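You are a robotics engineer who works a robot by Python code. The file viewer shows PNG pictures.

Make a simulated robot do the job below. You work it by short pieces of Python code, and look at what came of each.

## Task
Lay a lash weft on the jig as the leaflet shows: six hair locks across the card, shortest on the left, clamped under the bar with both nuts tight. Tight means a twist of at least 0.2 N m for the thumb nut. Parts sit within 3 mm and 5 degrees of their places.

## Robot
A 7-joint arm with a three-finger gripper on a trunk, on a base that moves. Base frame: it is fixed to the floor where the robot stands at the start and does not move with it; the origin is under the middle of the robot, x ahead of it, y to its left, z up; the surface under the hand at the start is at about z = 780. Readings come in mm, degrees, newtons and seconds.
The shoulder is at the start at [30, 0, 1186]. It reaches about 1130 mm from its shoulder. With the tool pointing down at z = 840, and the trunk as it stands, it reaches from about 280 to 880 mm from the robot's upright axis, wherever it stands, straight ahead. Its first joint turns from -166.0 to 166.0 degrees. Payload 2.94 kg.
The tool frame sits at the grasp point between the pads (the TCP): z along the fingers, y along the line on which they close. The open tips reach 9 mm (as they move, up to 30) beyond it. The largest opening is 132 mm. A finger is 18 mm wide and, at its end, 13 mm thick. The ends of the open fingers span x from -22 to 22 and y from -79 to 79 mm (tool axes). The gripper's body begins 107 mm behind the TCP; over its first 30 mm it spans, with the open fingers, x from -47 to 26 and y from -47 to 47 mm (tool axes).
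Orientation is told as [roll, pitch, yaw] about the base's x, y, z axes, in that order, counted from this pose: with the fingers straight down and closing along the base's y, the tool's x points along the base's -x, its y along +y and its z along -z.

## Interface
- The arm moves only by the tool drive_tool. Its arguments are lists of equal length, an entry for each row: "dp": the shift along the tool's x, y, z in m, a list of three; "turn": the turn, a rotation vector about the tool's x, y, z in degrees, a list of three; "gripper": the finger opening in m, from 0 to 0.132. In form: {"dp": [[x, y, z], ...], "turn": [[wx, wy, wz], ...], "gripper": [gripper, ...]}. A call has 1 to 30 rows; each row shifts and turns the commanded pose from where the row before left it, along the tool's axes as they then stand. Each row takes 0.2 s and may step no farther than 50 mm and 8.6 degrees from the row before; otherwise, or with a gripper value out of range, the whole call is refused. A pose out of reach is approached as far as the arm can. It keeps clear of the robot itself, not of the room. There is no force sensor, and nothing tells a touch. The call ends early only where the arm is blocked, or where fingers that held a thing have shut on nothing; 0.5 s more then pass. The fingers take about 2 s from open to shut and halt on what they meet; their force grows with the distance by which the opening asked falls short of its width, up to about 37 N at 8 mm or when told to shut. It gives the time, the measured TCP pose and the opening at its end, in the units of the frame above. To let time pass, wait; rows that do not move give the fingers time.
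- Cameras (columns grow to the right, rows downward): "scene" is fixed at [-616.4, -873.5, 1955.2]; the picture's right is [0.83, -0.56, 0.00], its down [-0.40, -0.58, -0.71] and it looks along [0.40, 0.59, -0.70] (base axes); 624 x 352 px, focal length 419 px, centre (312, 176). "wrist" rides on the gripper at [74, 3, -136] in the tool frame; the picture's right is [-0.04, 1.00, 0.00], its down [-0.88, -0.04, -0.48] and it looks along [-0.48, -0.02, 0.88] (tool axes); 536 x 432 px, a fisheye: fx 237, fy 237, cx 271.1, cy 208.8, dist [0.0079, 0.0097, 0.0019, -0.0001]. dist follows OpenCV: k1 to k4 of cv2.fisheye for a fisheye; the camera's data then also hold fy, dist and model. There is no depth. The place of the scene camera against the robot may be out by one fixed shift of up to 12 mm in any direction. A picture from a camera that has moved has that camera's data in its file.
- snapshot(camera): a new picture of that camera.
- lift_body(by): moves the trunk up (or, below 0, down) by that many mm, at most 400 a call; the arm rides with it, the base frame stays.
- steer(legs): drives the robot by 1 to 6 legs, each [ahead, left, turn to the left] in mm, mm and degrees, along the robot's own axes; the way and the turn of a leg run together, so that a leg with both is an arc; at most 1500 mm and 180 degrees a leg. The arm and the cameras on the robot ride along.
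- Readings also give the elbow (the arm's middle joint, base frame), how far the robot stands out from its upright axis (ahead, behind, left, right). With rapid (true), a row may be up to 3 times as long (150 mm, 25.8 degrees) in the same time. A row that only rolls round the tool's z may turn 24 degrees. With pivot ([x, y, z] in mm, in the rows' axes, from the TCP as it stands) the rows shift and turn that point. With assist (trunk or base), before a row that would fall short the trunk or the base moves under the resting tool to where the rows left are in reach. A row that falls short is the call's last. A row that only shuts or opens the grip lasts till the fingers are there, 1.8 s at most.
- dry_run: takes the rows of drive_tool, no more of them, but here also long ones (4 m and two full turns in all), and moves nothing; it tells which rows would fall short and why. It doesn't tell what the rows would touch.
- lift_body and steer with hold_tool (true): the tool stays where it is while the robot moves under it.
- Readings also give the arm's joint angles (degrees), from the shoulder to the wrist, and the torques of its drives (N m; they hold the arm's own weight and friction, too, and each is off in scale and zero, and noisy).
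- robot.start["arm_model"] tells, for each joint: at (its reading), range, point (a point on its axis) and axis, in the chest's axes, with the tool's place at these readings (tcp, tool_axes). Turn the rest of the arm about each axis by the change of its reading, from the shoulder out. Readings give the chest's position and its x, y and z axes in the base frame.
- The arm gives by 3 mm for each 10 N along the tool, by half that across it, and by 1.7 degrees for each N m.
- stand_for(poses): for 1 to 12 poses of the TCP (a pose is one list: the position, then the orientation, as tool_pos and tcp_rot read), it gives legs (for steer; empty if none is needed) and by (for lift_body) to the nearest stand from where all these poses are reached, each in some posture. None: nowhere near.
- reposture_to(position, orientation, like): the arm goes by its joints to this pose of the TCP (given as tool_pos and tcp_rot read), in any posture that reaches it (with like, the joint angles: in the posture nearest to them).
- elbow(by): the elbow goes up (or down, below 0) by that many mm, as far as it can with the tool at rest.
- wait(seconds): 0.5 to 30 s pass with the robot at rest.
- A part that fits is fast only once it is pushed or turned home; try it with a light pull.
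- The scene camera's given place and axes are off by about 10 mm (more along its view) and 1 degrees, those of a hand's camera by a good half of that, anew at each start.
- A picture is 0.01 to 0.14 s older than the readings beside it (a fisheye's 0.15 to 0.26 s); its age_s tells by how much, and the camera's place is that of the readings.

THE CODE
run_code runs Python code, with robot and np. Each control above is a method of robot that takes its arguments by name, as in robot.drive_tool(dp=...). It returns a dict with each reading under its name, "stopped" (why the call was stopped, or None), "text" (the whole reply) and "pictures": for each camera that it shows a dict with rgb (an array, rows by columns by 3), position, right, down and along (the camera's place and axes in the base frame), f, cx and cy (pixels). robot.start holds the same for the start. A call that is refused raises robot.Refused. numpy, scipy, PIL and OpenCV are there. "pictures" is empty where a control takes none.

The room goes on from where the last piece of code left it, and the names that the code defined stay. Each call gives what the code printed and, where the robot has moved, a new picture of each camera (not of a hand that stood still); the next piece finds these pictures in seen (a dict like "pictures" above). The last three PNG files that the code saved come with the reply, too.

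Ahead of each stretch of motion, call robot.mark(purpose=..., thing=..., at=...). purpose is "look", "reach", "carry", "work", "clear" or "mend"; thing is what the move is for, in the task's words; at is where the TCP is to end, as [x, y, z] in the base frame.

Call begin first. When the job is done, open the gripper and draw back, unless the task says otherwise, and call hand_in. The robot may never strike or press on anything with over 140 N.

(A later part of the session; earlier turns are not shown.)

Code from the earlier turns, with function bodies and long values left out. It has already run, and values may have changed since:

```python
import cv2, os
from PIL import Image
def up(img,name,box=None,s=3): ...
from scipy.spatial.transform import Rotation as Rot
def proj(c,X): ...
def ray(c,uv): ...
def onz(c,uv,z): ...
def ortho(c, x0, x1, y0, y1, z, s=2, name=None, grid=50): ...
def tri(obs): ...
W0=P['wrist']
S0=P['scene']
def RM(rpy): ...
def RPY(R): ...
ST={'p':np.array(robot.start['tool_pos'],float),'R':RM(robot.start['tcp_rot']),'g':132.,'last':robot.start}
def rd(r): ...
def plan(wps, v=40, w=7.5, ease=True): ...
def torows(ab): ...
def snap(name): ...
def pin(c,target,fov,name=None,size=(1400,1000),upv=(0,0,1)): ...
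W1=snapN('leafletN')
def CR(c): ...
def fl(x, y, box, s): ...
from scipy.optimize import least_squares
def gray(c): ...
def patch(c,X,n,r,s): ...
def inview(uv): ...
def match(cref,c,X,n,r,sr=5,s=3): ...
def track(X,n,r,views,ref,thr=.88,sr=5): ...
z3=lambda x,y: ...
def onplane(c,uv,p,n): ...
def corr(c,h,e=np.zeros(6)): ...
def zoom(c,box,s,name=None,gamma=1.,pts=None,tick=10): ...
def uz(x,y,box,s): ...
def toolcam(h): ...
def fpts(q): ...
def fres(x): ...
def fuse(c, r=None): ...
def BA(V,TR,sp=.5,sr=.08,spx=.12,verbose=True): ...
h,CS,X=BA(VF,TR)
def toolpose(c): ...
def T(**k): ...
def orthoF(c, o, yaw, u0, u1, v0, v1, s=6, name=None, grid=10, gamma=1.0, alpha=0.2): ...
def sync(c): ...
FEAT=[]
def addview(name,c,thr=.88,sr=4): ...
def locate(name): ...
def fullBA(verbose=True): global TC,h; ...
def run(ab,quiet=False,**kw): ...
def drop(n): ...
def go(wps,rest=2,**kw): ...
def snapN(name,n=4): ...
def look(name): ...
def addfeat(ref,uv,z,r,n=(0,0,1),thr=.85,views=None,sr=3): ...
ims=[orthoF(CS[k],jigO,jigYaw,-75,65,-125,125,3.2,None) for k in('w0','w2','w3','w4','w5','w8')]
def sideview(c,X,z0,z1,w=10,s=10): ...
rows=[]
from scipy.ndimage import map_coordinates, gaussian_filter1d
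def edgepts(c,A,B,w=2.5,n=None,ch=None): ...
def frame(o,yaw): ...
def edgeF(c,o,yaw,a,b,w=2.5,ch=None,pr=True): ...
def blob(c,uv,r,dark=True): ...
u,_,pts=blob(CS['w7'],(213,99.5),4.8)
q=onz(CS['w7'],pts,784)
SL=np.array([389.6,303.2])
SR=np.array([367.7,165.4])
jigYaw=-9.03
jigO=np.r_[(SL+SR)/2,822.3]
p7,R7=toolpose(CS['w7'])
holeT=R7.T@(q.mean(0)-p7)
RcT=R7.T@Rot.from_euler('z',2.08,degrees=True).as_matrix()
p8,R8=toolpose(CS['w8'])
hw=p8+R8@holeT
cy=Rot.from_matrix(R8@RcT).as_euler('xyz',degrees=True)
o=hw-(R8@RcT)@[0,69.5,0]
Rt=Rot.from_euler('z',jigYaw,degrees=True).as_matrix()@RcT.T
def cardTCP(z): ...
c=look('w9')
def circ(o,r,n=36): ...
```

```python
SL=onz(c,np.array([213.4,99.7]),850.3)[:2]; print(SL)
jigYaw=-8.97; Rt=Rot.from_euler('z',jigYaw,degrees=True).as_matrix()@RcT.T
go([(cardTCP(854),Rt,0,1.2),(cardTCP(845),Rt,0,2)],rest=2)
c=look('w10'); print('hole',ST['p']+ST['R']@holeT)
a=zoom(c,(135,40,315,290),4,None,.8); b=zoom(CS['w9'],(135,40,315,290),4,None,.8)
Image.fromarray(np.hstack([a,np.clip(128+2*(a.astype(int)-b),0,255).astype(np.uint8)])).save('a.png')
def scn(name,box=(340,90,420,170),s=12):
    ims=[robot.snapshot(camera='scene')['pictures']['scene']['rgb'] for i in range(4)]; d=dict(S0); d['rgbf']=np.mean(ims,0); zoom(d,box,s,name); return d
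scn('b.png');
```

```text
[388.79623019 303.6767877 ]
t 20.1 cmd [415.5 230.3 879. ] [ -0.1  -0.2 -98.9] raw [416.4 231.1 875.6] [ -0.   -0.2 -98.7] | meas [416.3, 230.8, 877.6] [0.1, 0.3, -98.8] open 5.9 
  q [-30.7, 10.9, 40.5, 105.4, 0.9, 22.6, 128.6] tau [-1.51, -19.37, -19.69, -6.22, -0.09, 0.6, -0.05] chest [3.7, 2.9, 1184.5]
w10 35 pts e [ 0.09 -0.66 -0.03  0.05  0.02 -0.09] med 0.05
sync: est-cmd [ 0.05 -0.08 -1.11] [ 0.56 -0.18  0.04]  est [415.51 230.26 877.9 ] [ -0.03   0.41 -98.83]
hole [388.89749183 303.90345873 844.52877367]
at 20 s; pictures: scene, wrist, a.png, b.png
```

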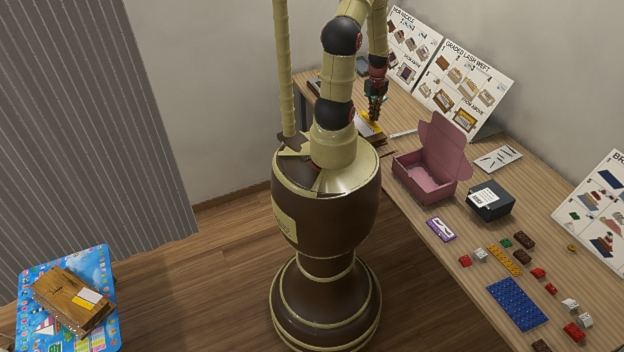

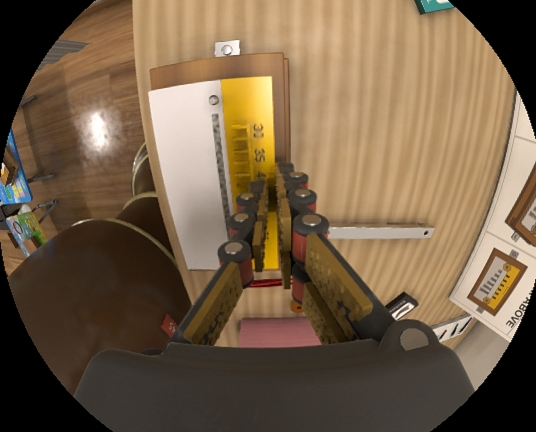

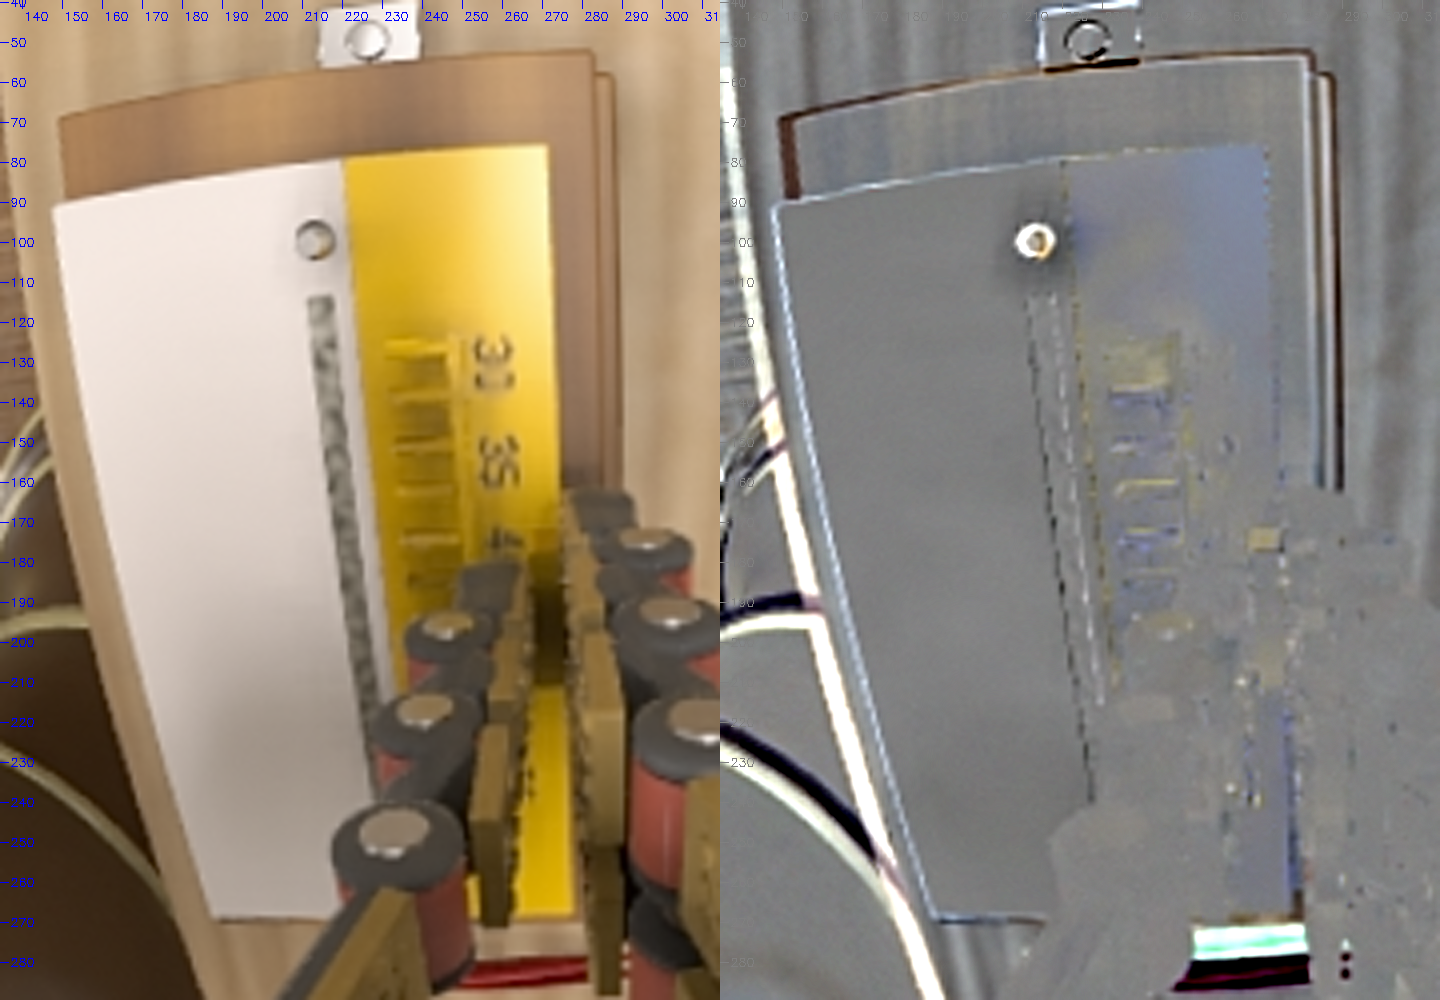

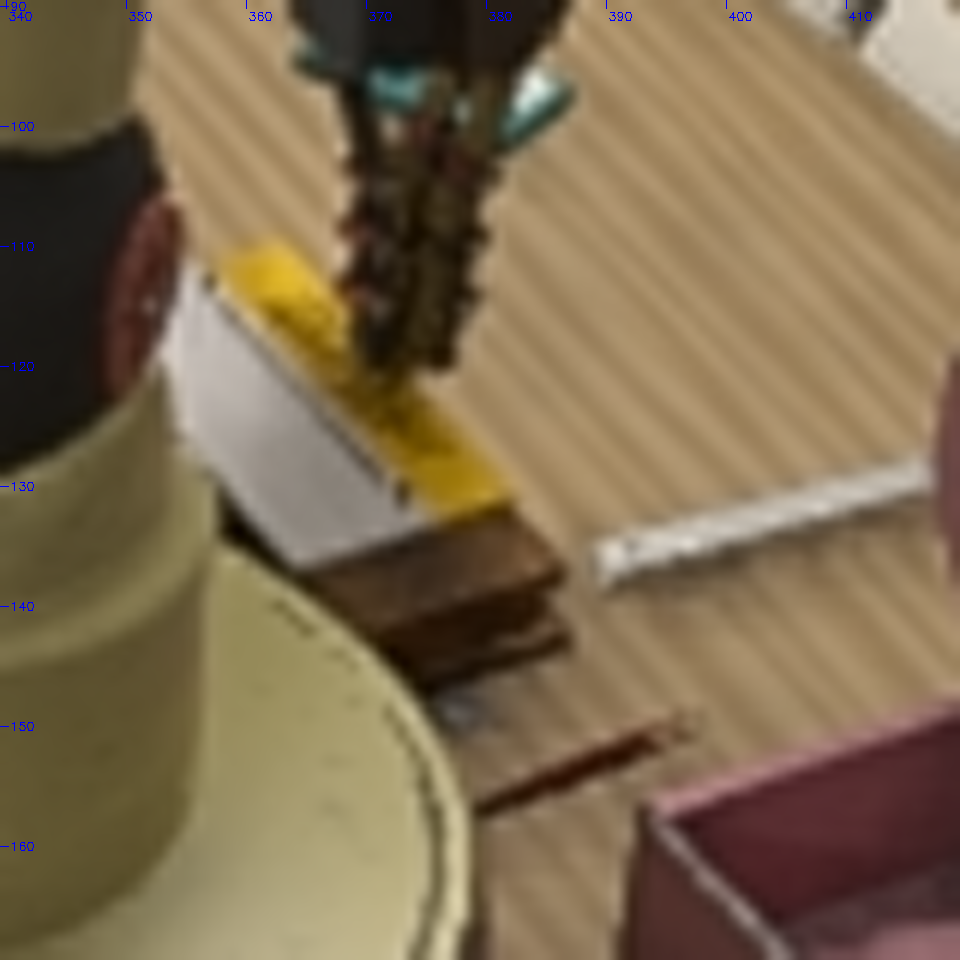

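```python
ST['R']=Rt.copy()
go([(cardTCP(828),Rt,0,3),(cardTCP(824.5),Rt,0,1.8)],rest=2)
c=look('w11'); print('hole',ST['p']+ST['R']@holeT)
a=zoom(c,(125,40,305,290),4,None,.8); b=zoom(CS['w9'],(125,40,305,290),4,None,.8)
Image.fromarray(np.hstack([a,np.clip(128+2*(a.astype(int)-b),0,255).astype(np.uint8)])).save('a.png')
scn('b.png');
```

```text
t 22.2 cmd [415.5 230.3 858.5] [ -0.1  -0.2 -98.9] raw [416.4 231.2 856.3] [ -0.   -0.2 -98.7] | meas [417.3, 232.2, 866.7] [-0.3, -0.4, -98.5] open 6.8 
  q [-30.9, 12.8, 40.9, 104.1, -0.3, 22.4, 129.7] tau [-3.34, -13.22, -13.22, -3.41, 0.54, 0.03, 0.12] chest [3.1, 1.3, 1185.9]
w11 30 pts e [ 0.44 -0.89  0.41 -0.06 -0.06 -0.06] med 0.04
sync: est-cmd [ 2.18 -0.05  8.33] [-0.14  0.11  0.29]  est [417.65 230.29 866.84] [ -0.2   -0.33 -98.59]
hole [390.55177499 303.4049335  832.69910077]
at 22 s; pictures: scene, wrist, a.png, b.png
```

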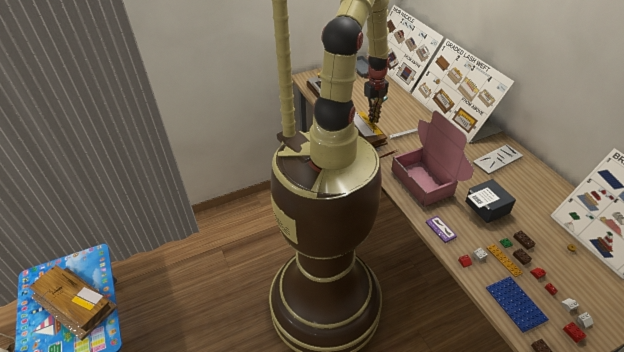

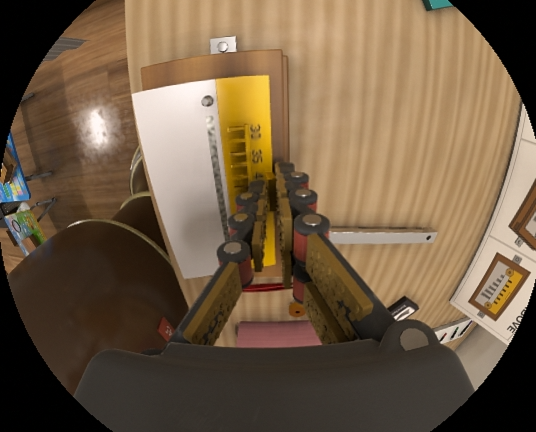

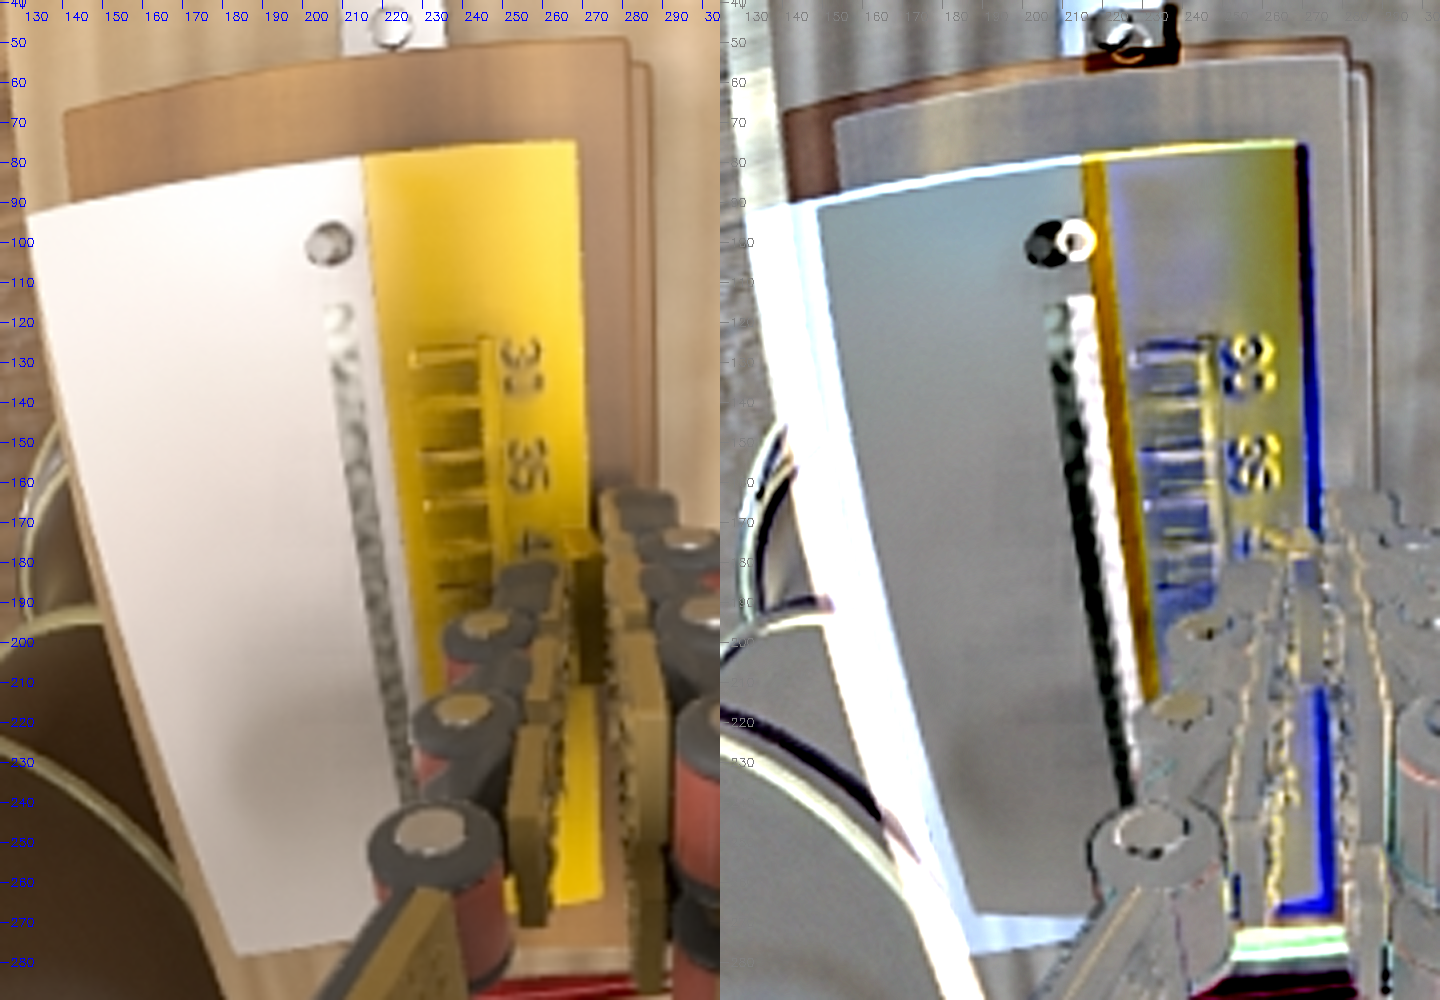

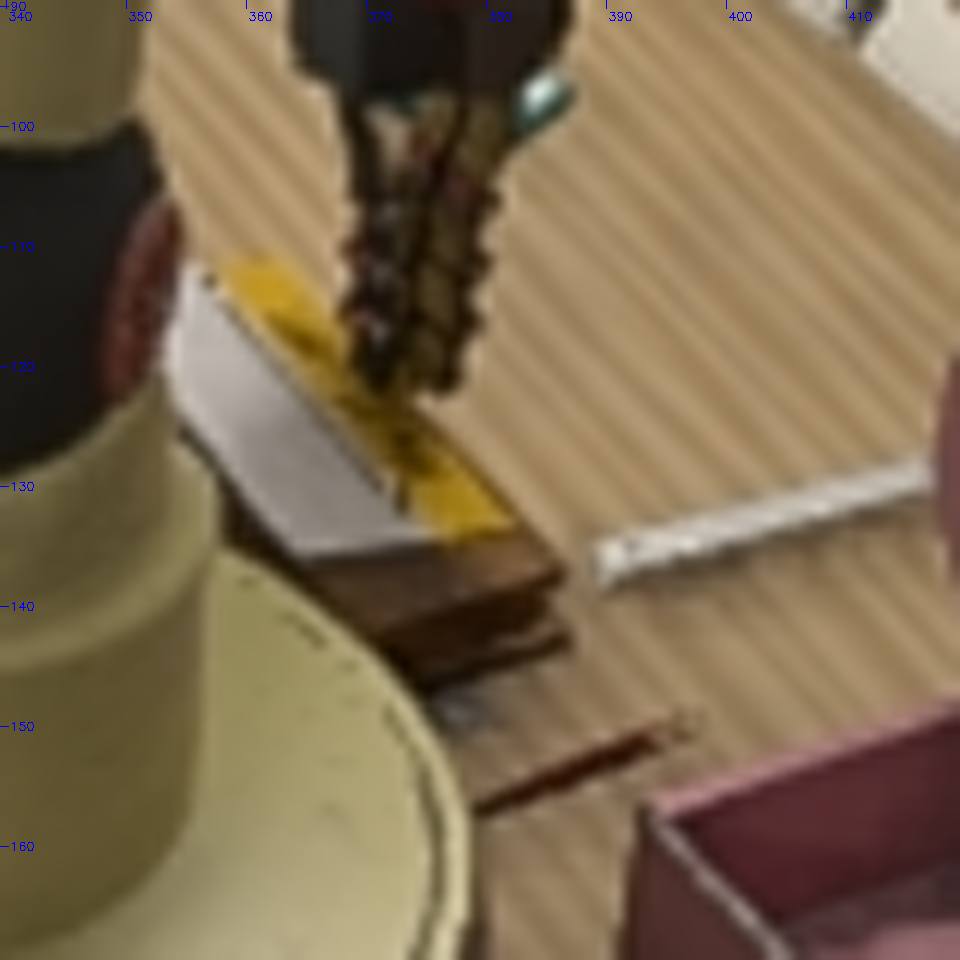

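```python
ST['p']=cardTCP(824.5); ST['R']=Rt.copy()
robot.mark(purpose='mend',thing='card',at=[415.5,230.3,875])
go([(cardTCP(841),Rt,0,4.2)],rest=2)
c=addview('w12',snapN('w12')); p,R=toolpose(c); print(p,RPY(R),'hole',p+R@holeT)
a=zoom(c,(125,40,305,290),4,None,.8); b=zoom(CS['w9'],(125,40,305,290),4,None,.8)
Image.fromarray(np.hstack([a,np.clip(128+2*(a.astype(int)-b),0,255).astype(np.uint8)])).save('a.png')
scn('b.png');
```

```text
t 23.5 cmd [415.5 230.3 875. ] [ -0.1  -0.2 -98.9] raw [416.4 231.2 872.8] [ -0.   -0.2 -98.7] | meas [414.1, 230.4, 875.7] [0.0, -0.4, -98.6] open 5.9 
  q [-31.0, 11.3, 40.6, 105.2, -0.8, 22.7, 130.4] tau [-0.57, -21.33, -21.18, -6.9, 0.01, 0.46, -0.07] chest [4.9, 3.0, 1184.8]
w12 35 pts e [ 0.05 -0.55  0.22 -0.03 -0.09 -0.11] med 0.04
[415.69040057 229.91746643 875.747051  ] [  0.15042253  -0.34272022 -98.78360791] hole [389.04988278 303.08594518 841.36378068]
at 24 s; pictures: scene, wrist, a.png, b.png
```

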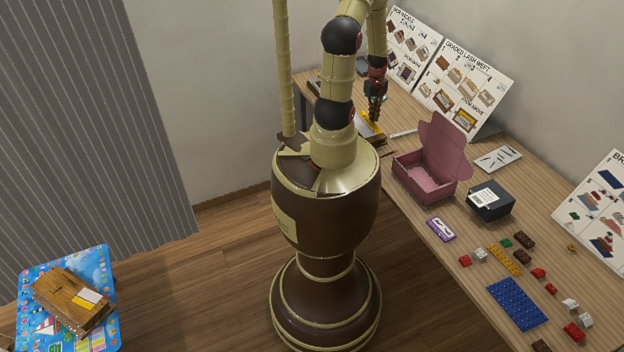

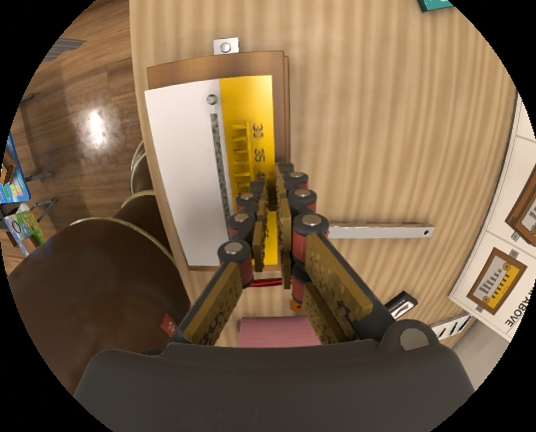

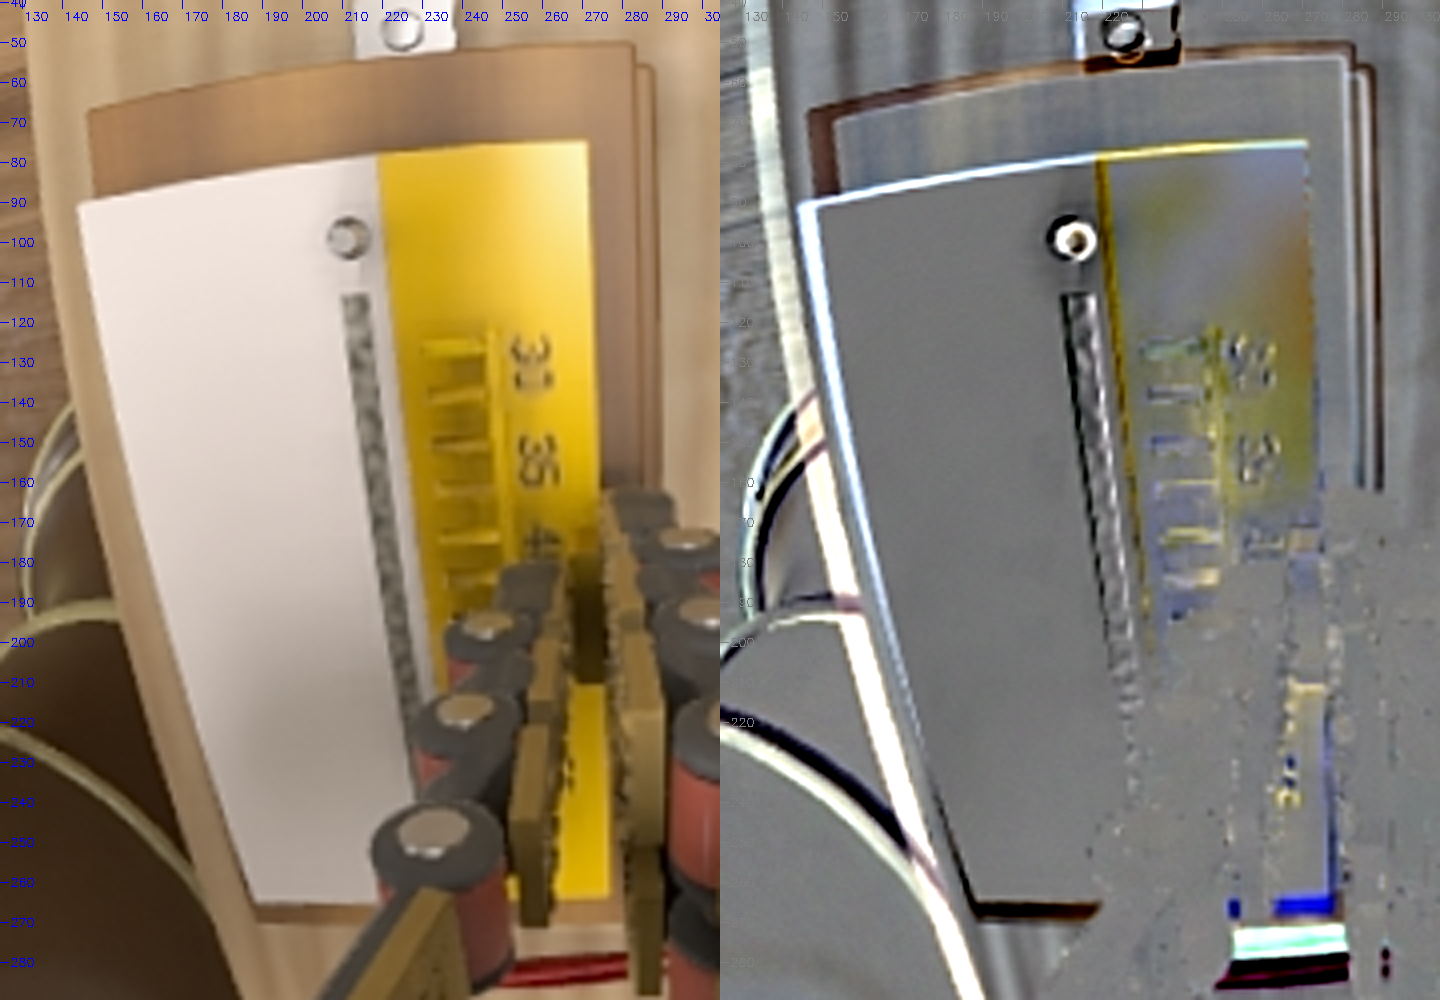

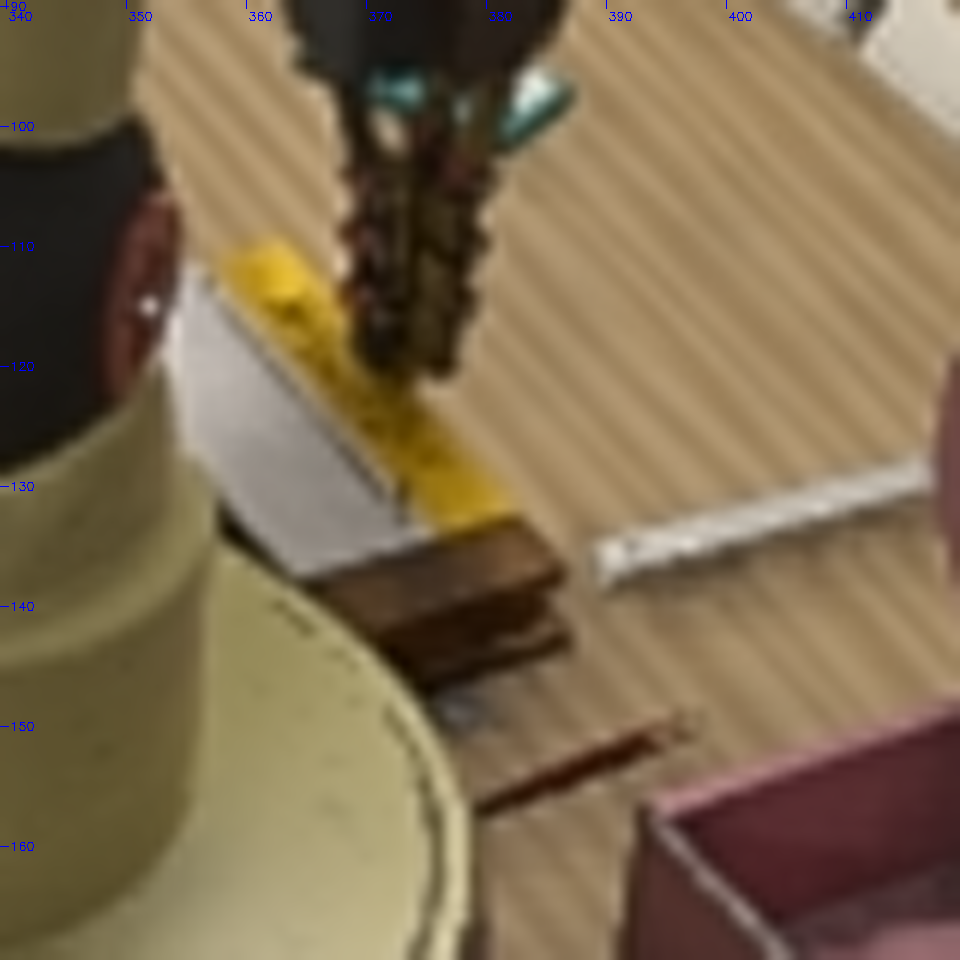

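```python
go([(ST['p'],None,16)],rest=3)
c=addview('w13',snapN('w13')); p,R=toolpose(c); print(p,RPY(R))
zoom(c,(125,40,325,290),5,'a.png',.8)
scn('b.png');
```

```text
t 24.9 cmd [415.5 230.3 875. ] [ -0.1  -0.2 -98.9] raw [416.4 231.2 872.8] [ -0.   -0.2 -98.7] | meas [414.6, 230.4, 876.1] [0.0, -0.4, -98.6] open 15.8 
  q [-31.0, 11.4, 40.6, 105.1, -0.7, 22.9, 130.3] tau [-0.52, -21.35, -20.98, -7.13, -0.07, 0.16, 0.03] chest [4.6, 3.0, 1184.8]
w13 35 pts e [ 0.41 -0.34  0.2   0.04 -0.06 -0.03] med 0.05
[415.52828298 229.99433571 876.00914447] [  0.07725081  -0.36233459 -98.74124119]
at 25 s; pictures: scene, wrist, a.png, b.png
```

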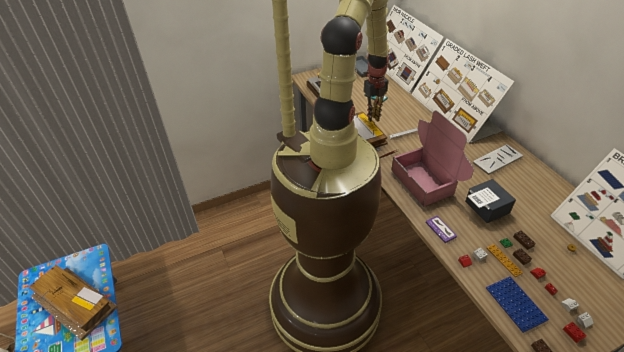

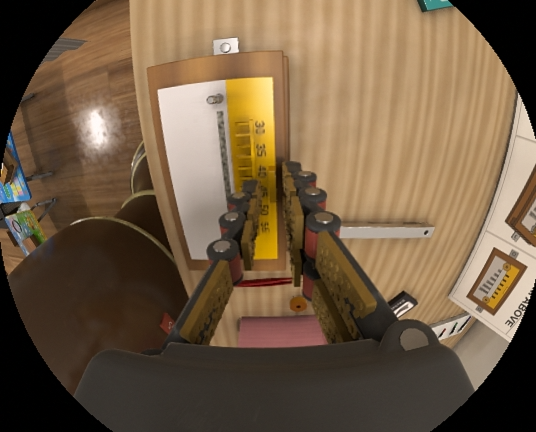

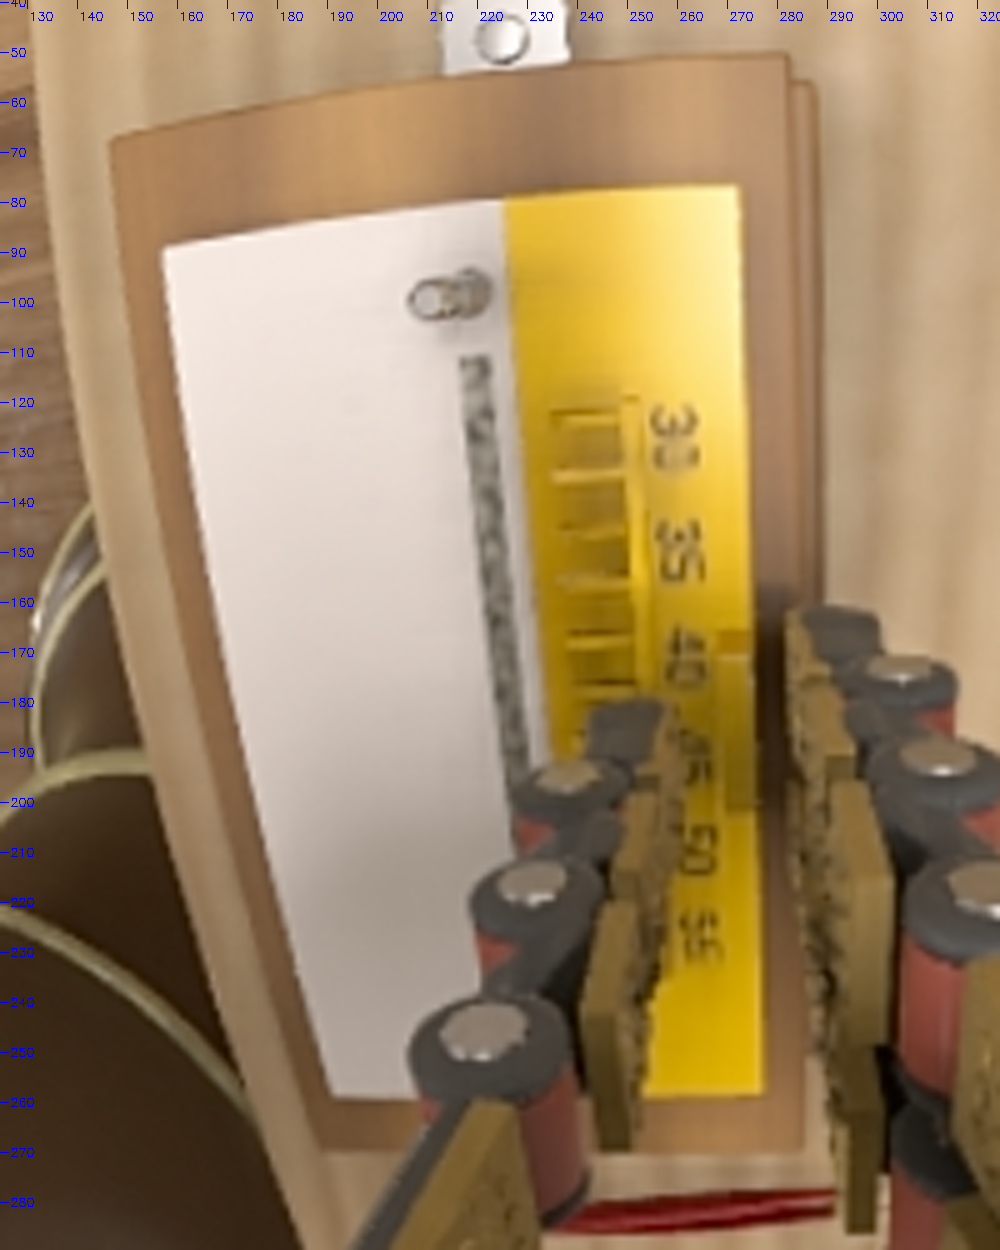

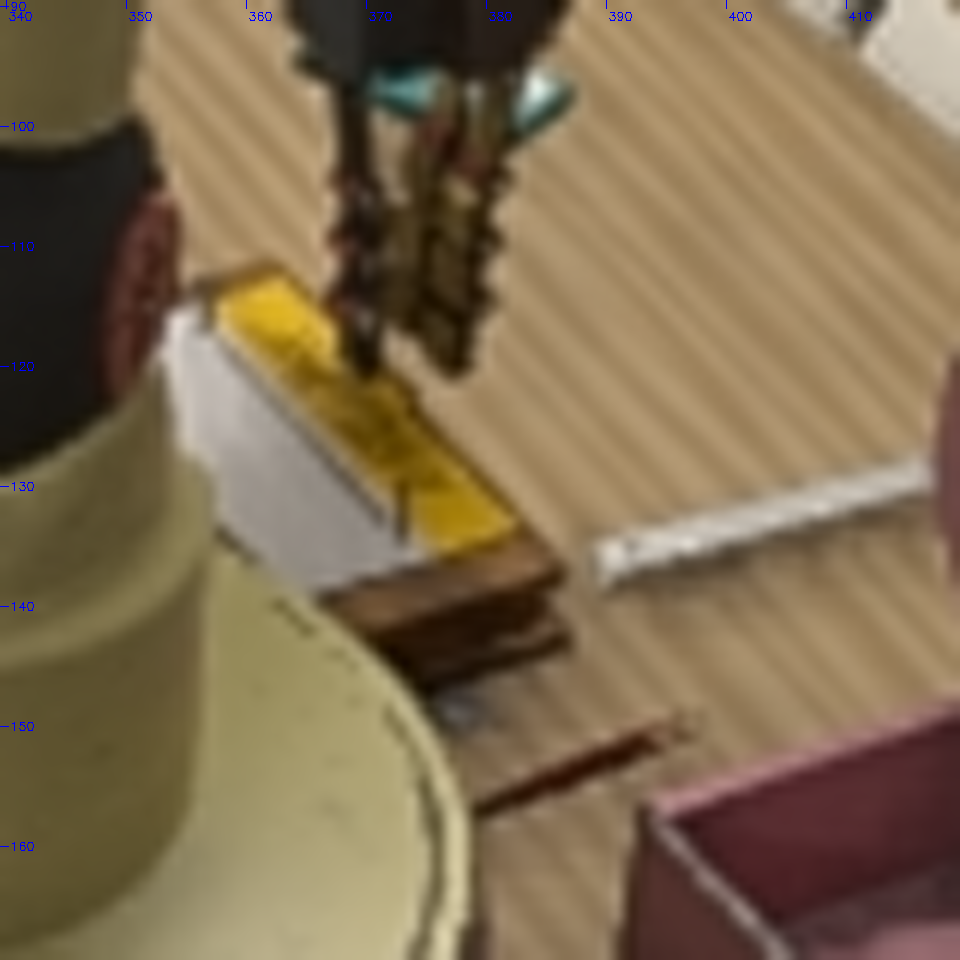

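```python
cardO=np.array([378,234.8,823.8])
for a,b in[((-49.3,80),(-49.3,-80)),((40.7,80),(40.7,20)),((40.7,-25),(40.7,-80)),((-46,83),(38,83)),((-47,-83),(-28,-83)),((15,-83),(38,-83))]: edgeF(CS['w13'],cardO,-9,a,b)
T(w0=fl(628,882,(0,0),3),w1=fl(1600,1050,(0,0),3))
# scene camera correction from known points
pairs=[((290+503/5,680/5),(446,146,790)),((290+548/5,650/5),(515.2,168.1,784.5)),((290+405/5,572/5),(494.9,331.9,784.4)),((290+603/5,610/5),(603.5,180,784.4)),((290+893/5,712/5),(700,-74,783))]
s=least_squares(lambda e:np.r_[(proj(corr(S0,np.zeros(6),e),np.array([p[1] for p in pairs]))-np.array([p[0] for p in pairs])+.4).ravel()/.5,e[:3]/12,e[3:]],np.zeros(6))
CS_s=corr(S0,np.zeros(6),s.x); print(s.x.round(2),s.fun.round(1))
for a,b in[((722,555),(628,882)),((880,685),(1255,925)),((645,600),(508,897)),((915,835),(1278,958))]:
    print(tri([(CS_s,uz(*a,(290,0),5)),(CS['w0'],fl(*b,(0,0),3))]))
Image.fromarray(np.hstack([orthoF(CS[k],(0,0,788),0,610,830,-280,-160,5) for k in('w0','w1')])).save('a.png')
```

```text
edge (-49.3, 80) (-49.3, -80) off -51.03 at -0 yaw -9.19 mad 0.10
  edge (40.7, 80) (40.7, 20) off 40.94 at 50 yaw -9.05 mad 0.11
  edge (40.7, -25) (40.7, -80) off 40.67 at -52 yaw -9.84 mad 0.04
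  edge (-46, 83) (38, 83) off 83.60 at -4 yaw -9.25 mad 0.07
  edge (-47, -83) (-28, -83) off -86.28 at -38 yaw -10.21 mad 0.08
  edge (15, -83) (38, -83) off -85.72 at 26 yaw -8.59 mad 0.11
[ 448.9  -48.3 1032.8] [[2.3, -8.0], [1.4, 8.4]]
[-12.59   0.61  -2.05   1.12   0.84   0.14] [-0.4  1.9 -2.1 -0.5  1.1 -0.7  1.  -0.9  0.3  0.2 -1.   0.1 -0.2  1.1  0.8  0.1]
(array([ 454.51992216,  -49.76395549, 1035.40128571]), [array([0.3, 0.1]), array([ 1. , -0.6])])
(array([ 425.83285834, -224.10301319, 1039.44288516]), [array([ 0.4, -0.1]), array([ 0.8, -1.3])])
(array([464.85377599,  21.16064056, 946.92028806]), [array([0.4, 0.2]), array([ 1.2, -0.5])])
(array([ 412.83935183, -292.13971694,  957.73486182]), [array([ 0.8, -0.2]), array([ 1.1, -1.7])])
at 25 s; pictures: a.png
```

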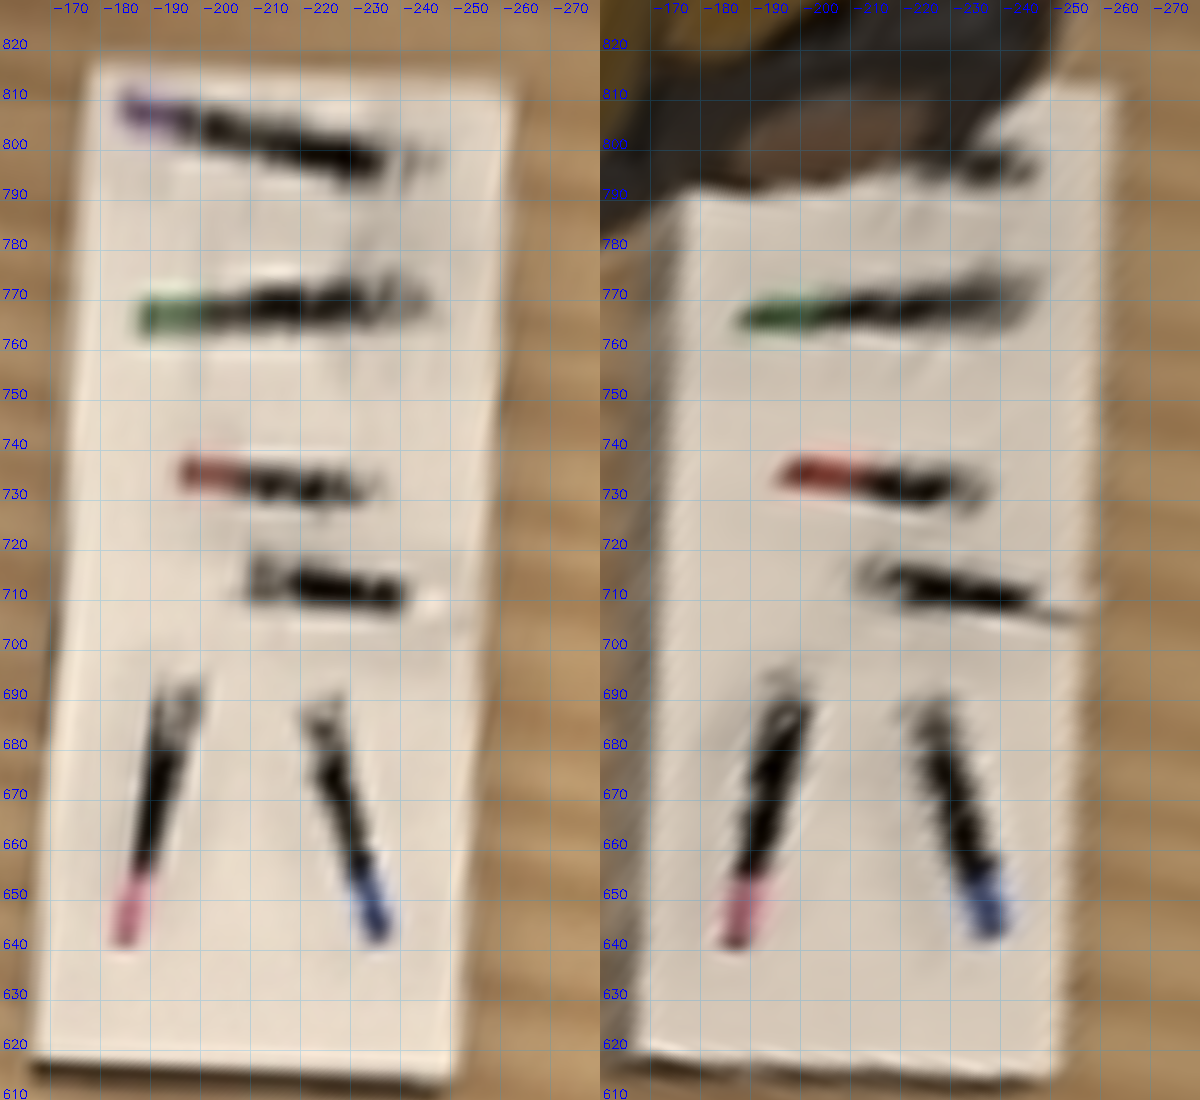

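```python
jo=np.array([378.6,234.3,822.3])
for k in('w13','w9'):
    print(k)
    for a,b in[((-59,100),(-59,-100)),((49.5,100),(49.5,30)),((-56,104.8),(47,104.8)),((-56,-104),(-35,-104))]: edgeF(CS[k],jo,-9,a,b)
def zscan(k1,k2,x0,x1,y0,y1,zs):
    o=[]
    for z in zs:
        a,b=[orthoF(CS[k],(0,0,z),0,x0,x1,y0,y1,2,grid=0).astype(np.float32).mean(2) for k in(k1,k2)]
        a,b=[cv2.GaussianBlur(q,(0,0),2)/cv2.GaussianBlur(q,(0,0),12)-1 for q in(a,b)]
        o.append((a*b).sum()/np.sqrt((a*a).sum()*(b*b).sum()))
    i=int(np.argmax(o)); print(k1,k2,zs[i],round(o[i],3))
zs=np.arange(774,790,.25)
zscan('w1','w4',620,720,30,170,zs);zscan('w8','w5',470,560,200,380,zs);zscan('w13','w7',470,560,200,380,zs);zscan('w13','w4',470,550,200,380,zs)
zs=np.arange(816,830,.25)
zscan('w0','w4',340,410,190,280,zs);zscan('w0','w3',340,410,200,280,zs);zscan('w3','w5',345,410,190,270,zs)
Image.fromarray(np.hstack([zoom(W0,(390,135,470,190),10,None,1.3),zoom(W1,(275,25,355,80),10,None,1.3)])).save('a.png')
```

```text
w13
  edge (-59, 100) (-59, -100) off -60.22 at -0 yaw -9.11 mad 0.10
  edge (49.5, 100) (49.5, 30) off 51.01 at 65 yaw -9.54 mad 0.04
  edge (-56, 104.8) (47, 104.8) off 104.67 at -4 yaw -9.04 mad 0.14
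  edge (-56, -104) (-35, -104) off -102.84 at -45 yaw -5.35 mad 0.15
w9
  edge (-59, 100) (-59, -100) off -57.85 at 0 yaw -7.82 mad 1.02
  edge (49.5, 100) (49.5, 30) off 51.47 at 65 yaw -8.89 mad 0.03
  edge (-56, 104.8) (47, 104.8) off 104.73 at -4 yaw -9.08 mad 0.12
  edge (-56, -104) (-35, -104) off -103.25 at -46 yaw 0.10 mad 3.31
w1 w4 774.25 0.112
w8 w5 778.0 0.983
w13 w7 777.5 0.985
w13 w4 776.75 0.742
w0 w4 822.0 0.968
w0 w3 822.0 0.974
w3 w5 822.5 0.988
at 25 s; pictures: a.png
```

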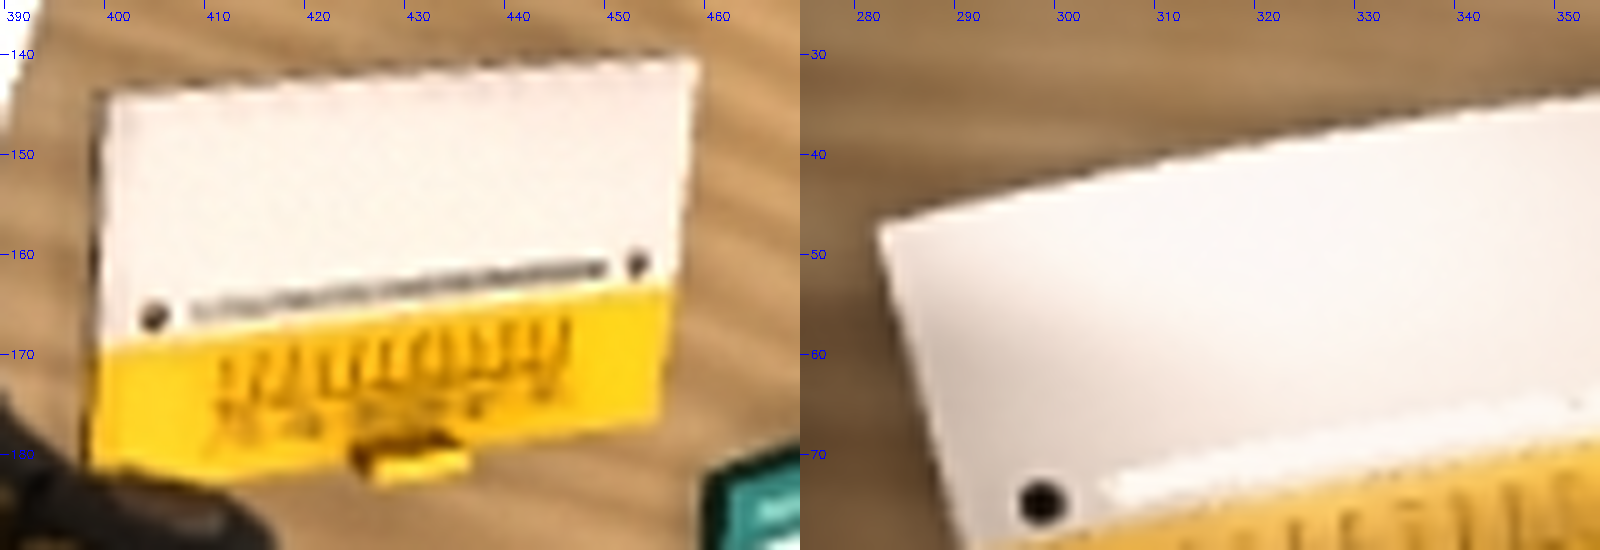

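```python
def flow(pts,rpy,g,v=42,w=8,rot=(0.,1.),rpy0=None,gfrom=0.,acc=3):
    Pp=np.array([ST['p']]+[np.array(p,float) for p in pts])
    for it in range(4):
        if len(Pp)<3: break
        Q=[Pp[0]]
        for i in range(len(Pp)-1):
            if i>0: Q.append(.75*Pp[i]+.25*Pp[i+1])
            if i<len(Pp)-2: Q.append(.25*Pp[i]+.75*Pp[i+1])
        Pp=np.array(Q+[Pp[-1]])
    s=np.r_[0,np.cumsum(np.linalg.norm(np.diff(Pp,axis=0),axis=1))]
    a=RPY(ST['R']); b=np.array(rpy,float)
    if rpy0 is not None: a[2]+=360*round((rpy0-a[2])/360)
    for n in range(2,200):
        i=np.arange(n); sp=np.minimum(1,np.minimum((i+.7)/acc,(n-i-.3)/acc)); t=np.cumsum(sp)/sp.sum()
        pos=np.stack([np.interp(t*s[-1],s,Pp[:,k]) for k in range(3)],1)
        tr=np.clip((t-rot[0])/(rot[1]-rot[0]),0,1)
        if np.diff(np.r_[0,t]).max()*s[-1]<=v and np.diff(np.r_[0,tr]).max()*np.linalg.norm(b-a)<=w: break
    return [(pos[i],RM(a+(b-a)*tr[i]),g if t[i]>=gfrom else ST['g']) for i in range(n)]
def gof(*a,rest=2,**k):
    ab=flow(*a,**k)
    if len(ab)+rest>30: print('long',len(ab))
    return run(ab+[ab[-1]]*rest)
for k in('w10','w11','w12'): drop(k)
sync(CS['w13'])
ab=flow([(425,228,925),(580,170,935),(620,-60,925),(690,-195,900)],(0,0,66),16,rot=(.04,1))
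print(len(ab)); print(robot.dry_run(**torows(ab))['text'])
robot.mark(purpose='reach',thing='30 mm hair lock',at=[735,-208,816])
run(ab+[ab[-1]]*2)
c=look('l0')
zoom(c,(0,0,536,350),3,'a.png',tick=50); orthoF(c,(0,0,786),0,610,830,-280,-160,6,'b.png');
```

```text
sync: est-cmd [ 0.06 -0.35  1.  ] [-0.22 -0.17  0.13]  est [415.53 229.99 876.01] [  0.08  -0.36 -98.74]
25
every row is in reach
t 31.4 cmd [ 690. -195.  900.] [ 0.  0. 66.] raw [ 691.4 -193.5  894.8] [ 0.2 -0.2 66.1] | meas [687.1, -194.2, 896.2] [0.3, -0.5, 66.1] open 15.8 
  q [16.9, 37.4, 26.1, 70.5, 0.9, 45.7, -83.4] tau [-0.57, -33.21, -26.76, -12.11, -0.02, 0.31, 0.02] chest [6.6, -0.3, 1185.0]
l0 5 pts e [ 0.47 -0.91 -0.27 -0.05 -0.03 -0.02] med 0.19
sync: est-cmd [-2.12  0.14 -4.21] [ 0.53 -0.02  0.04]  est [ 687.88 -194.86  895.79] [ 0.2  -0.49 66.04]
at 31 s; pictures: scene, wrist, a.png, b.png
```

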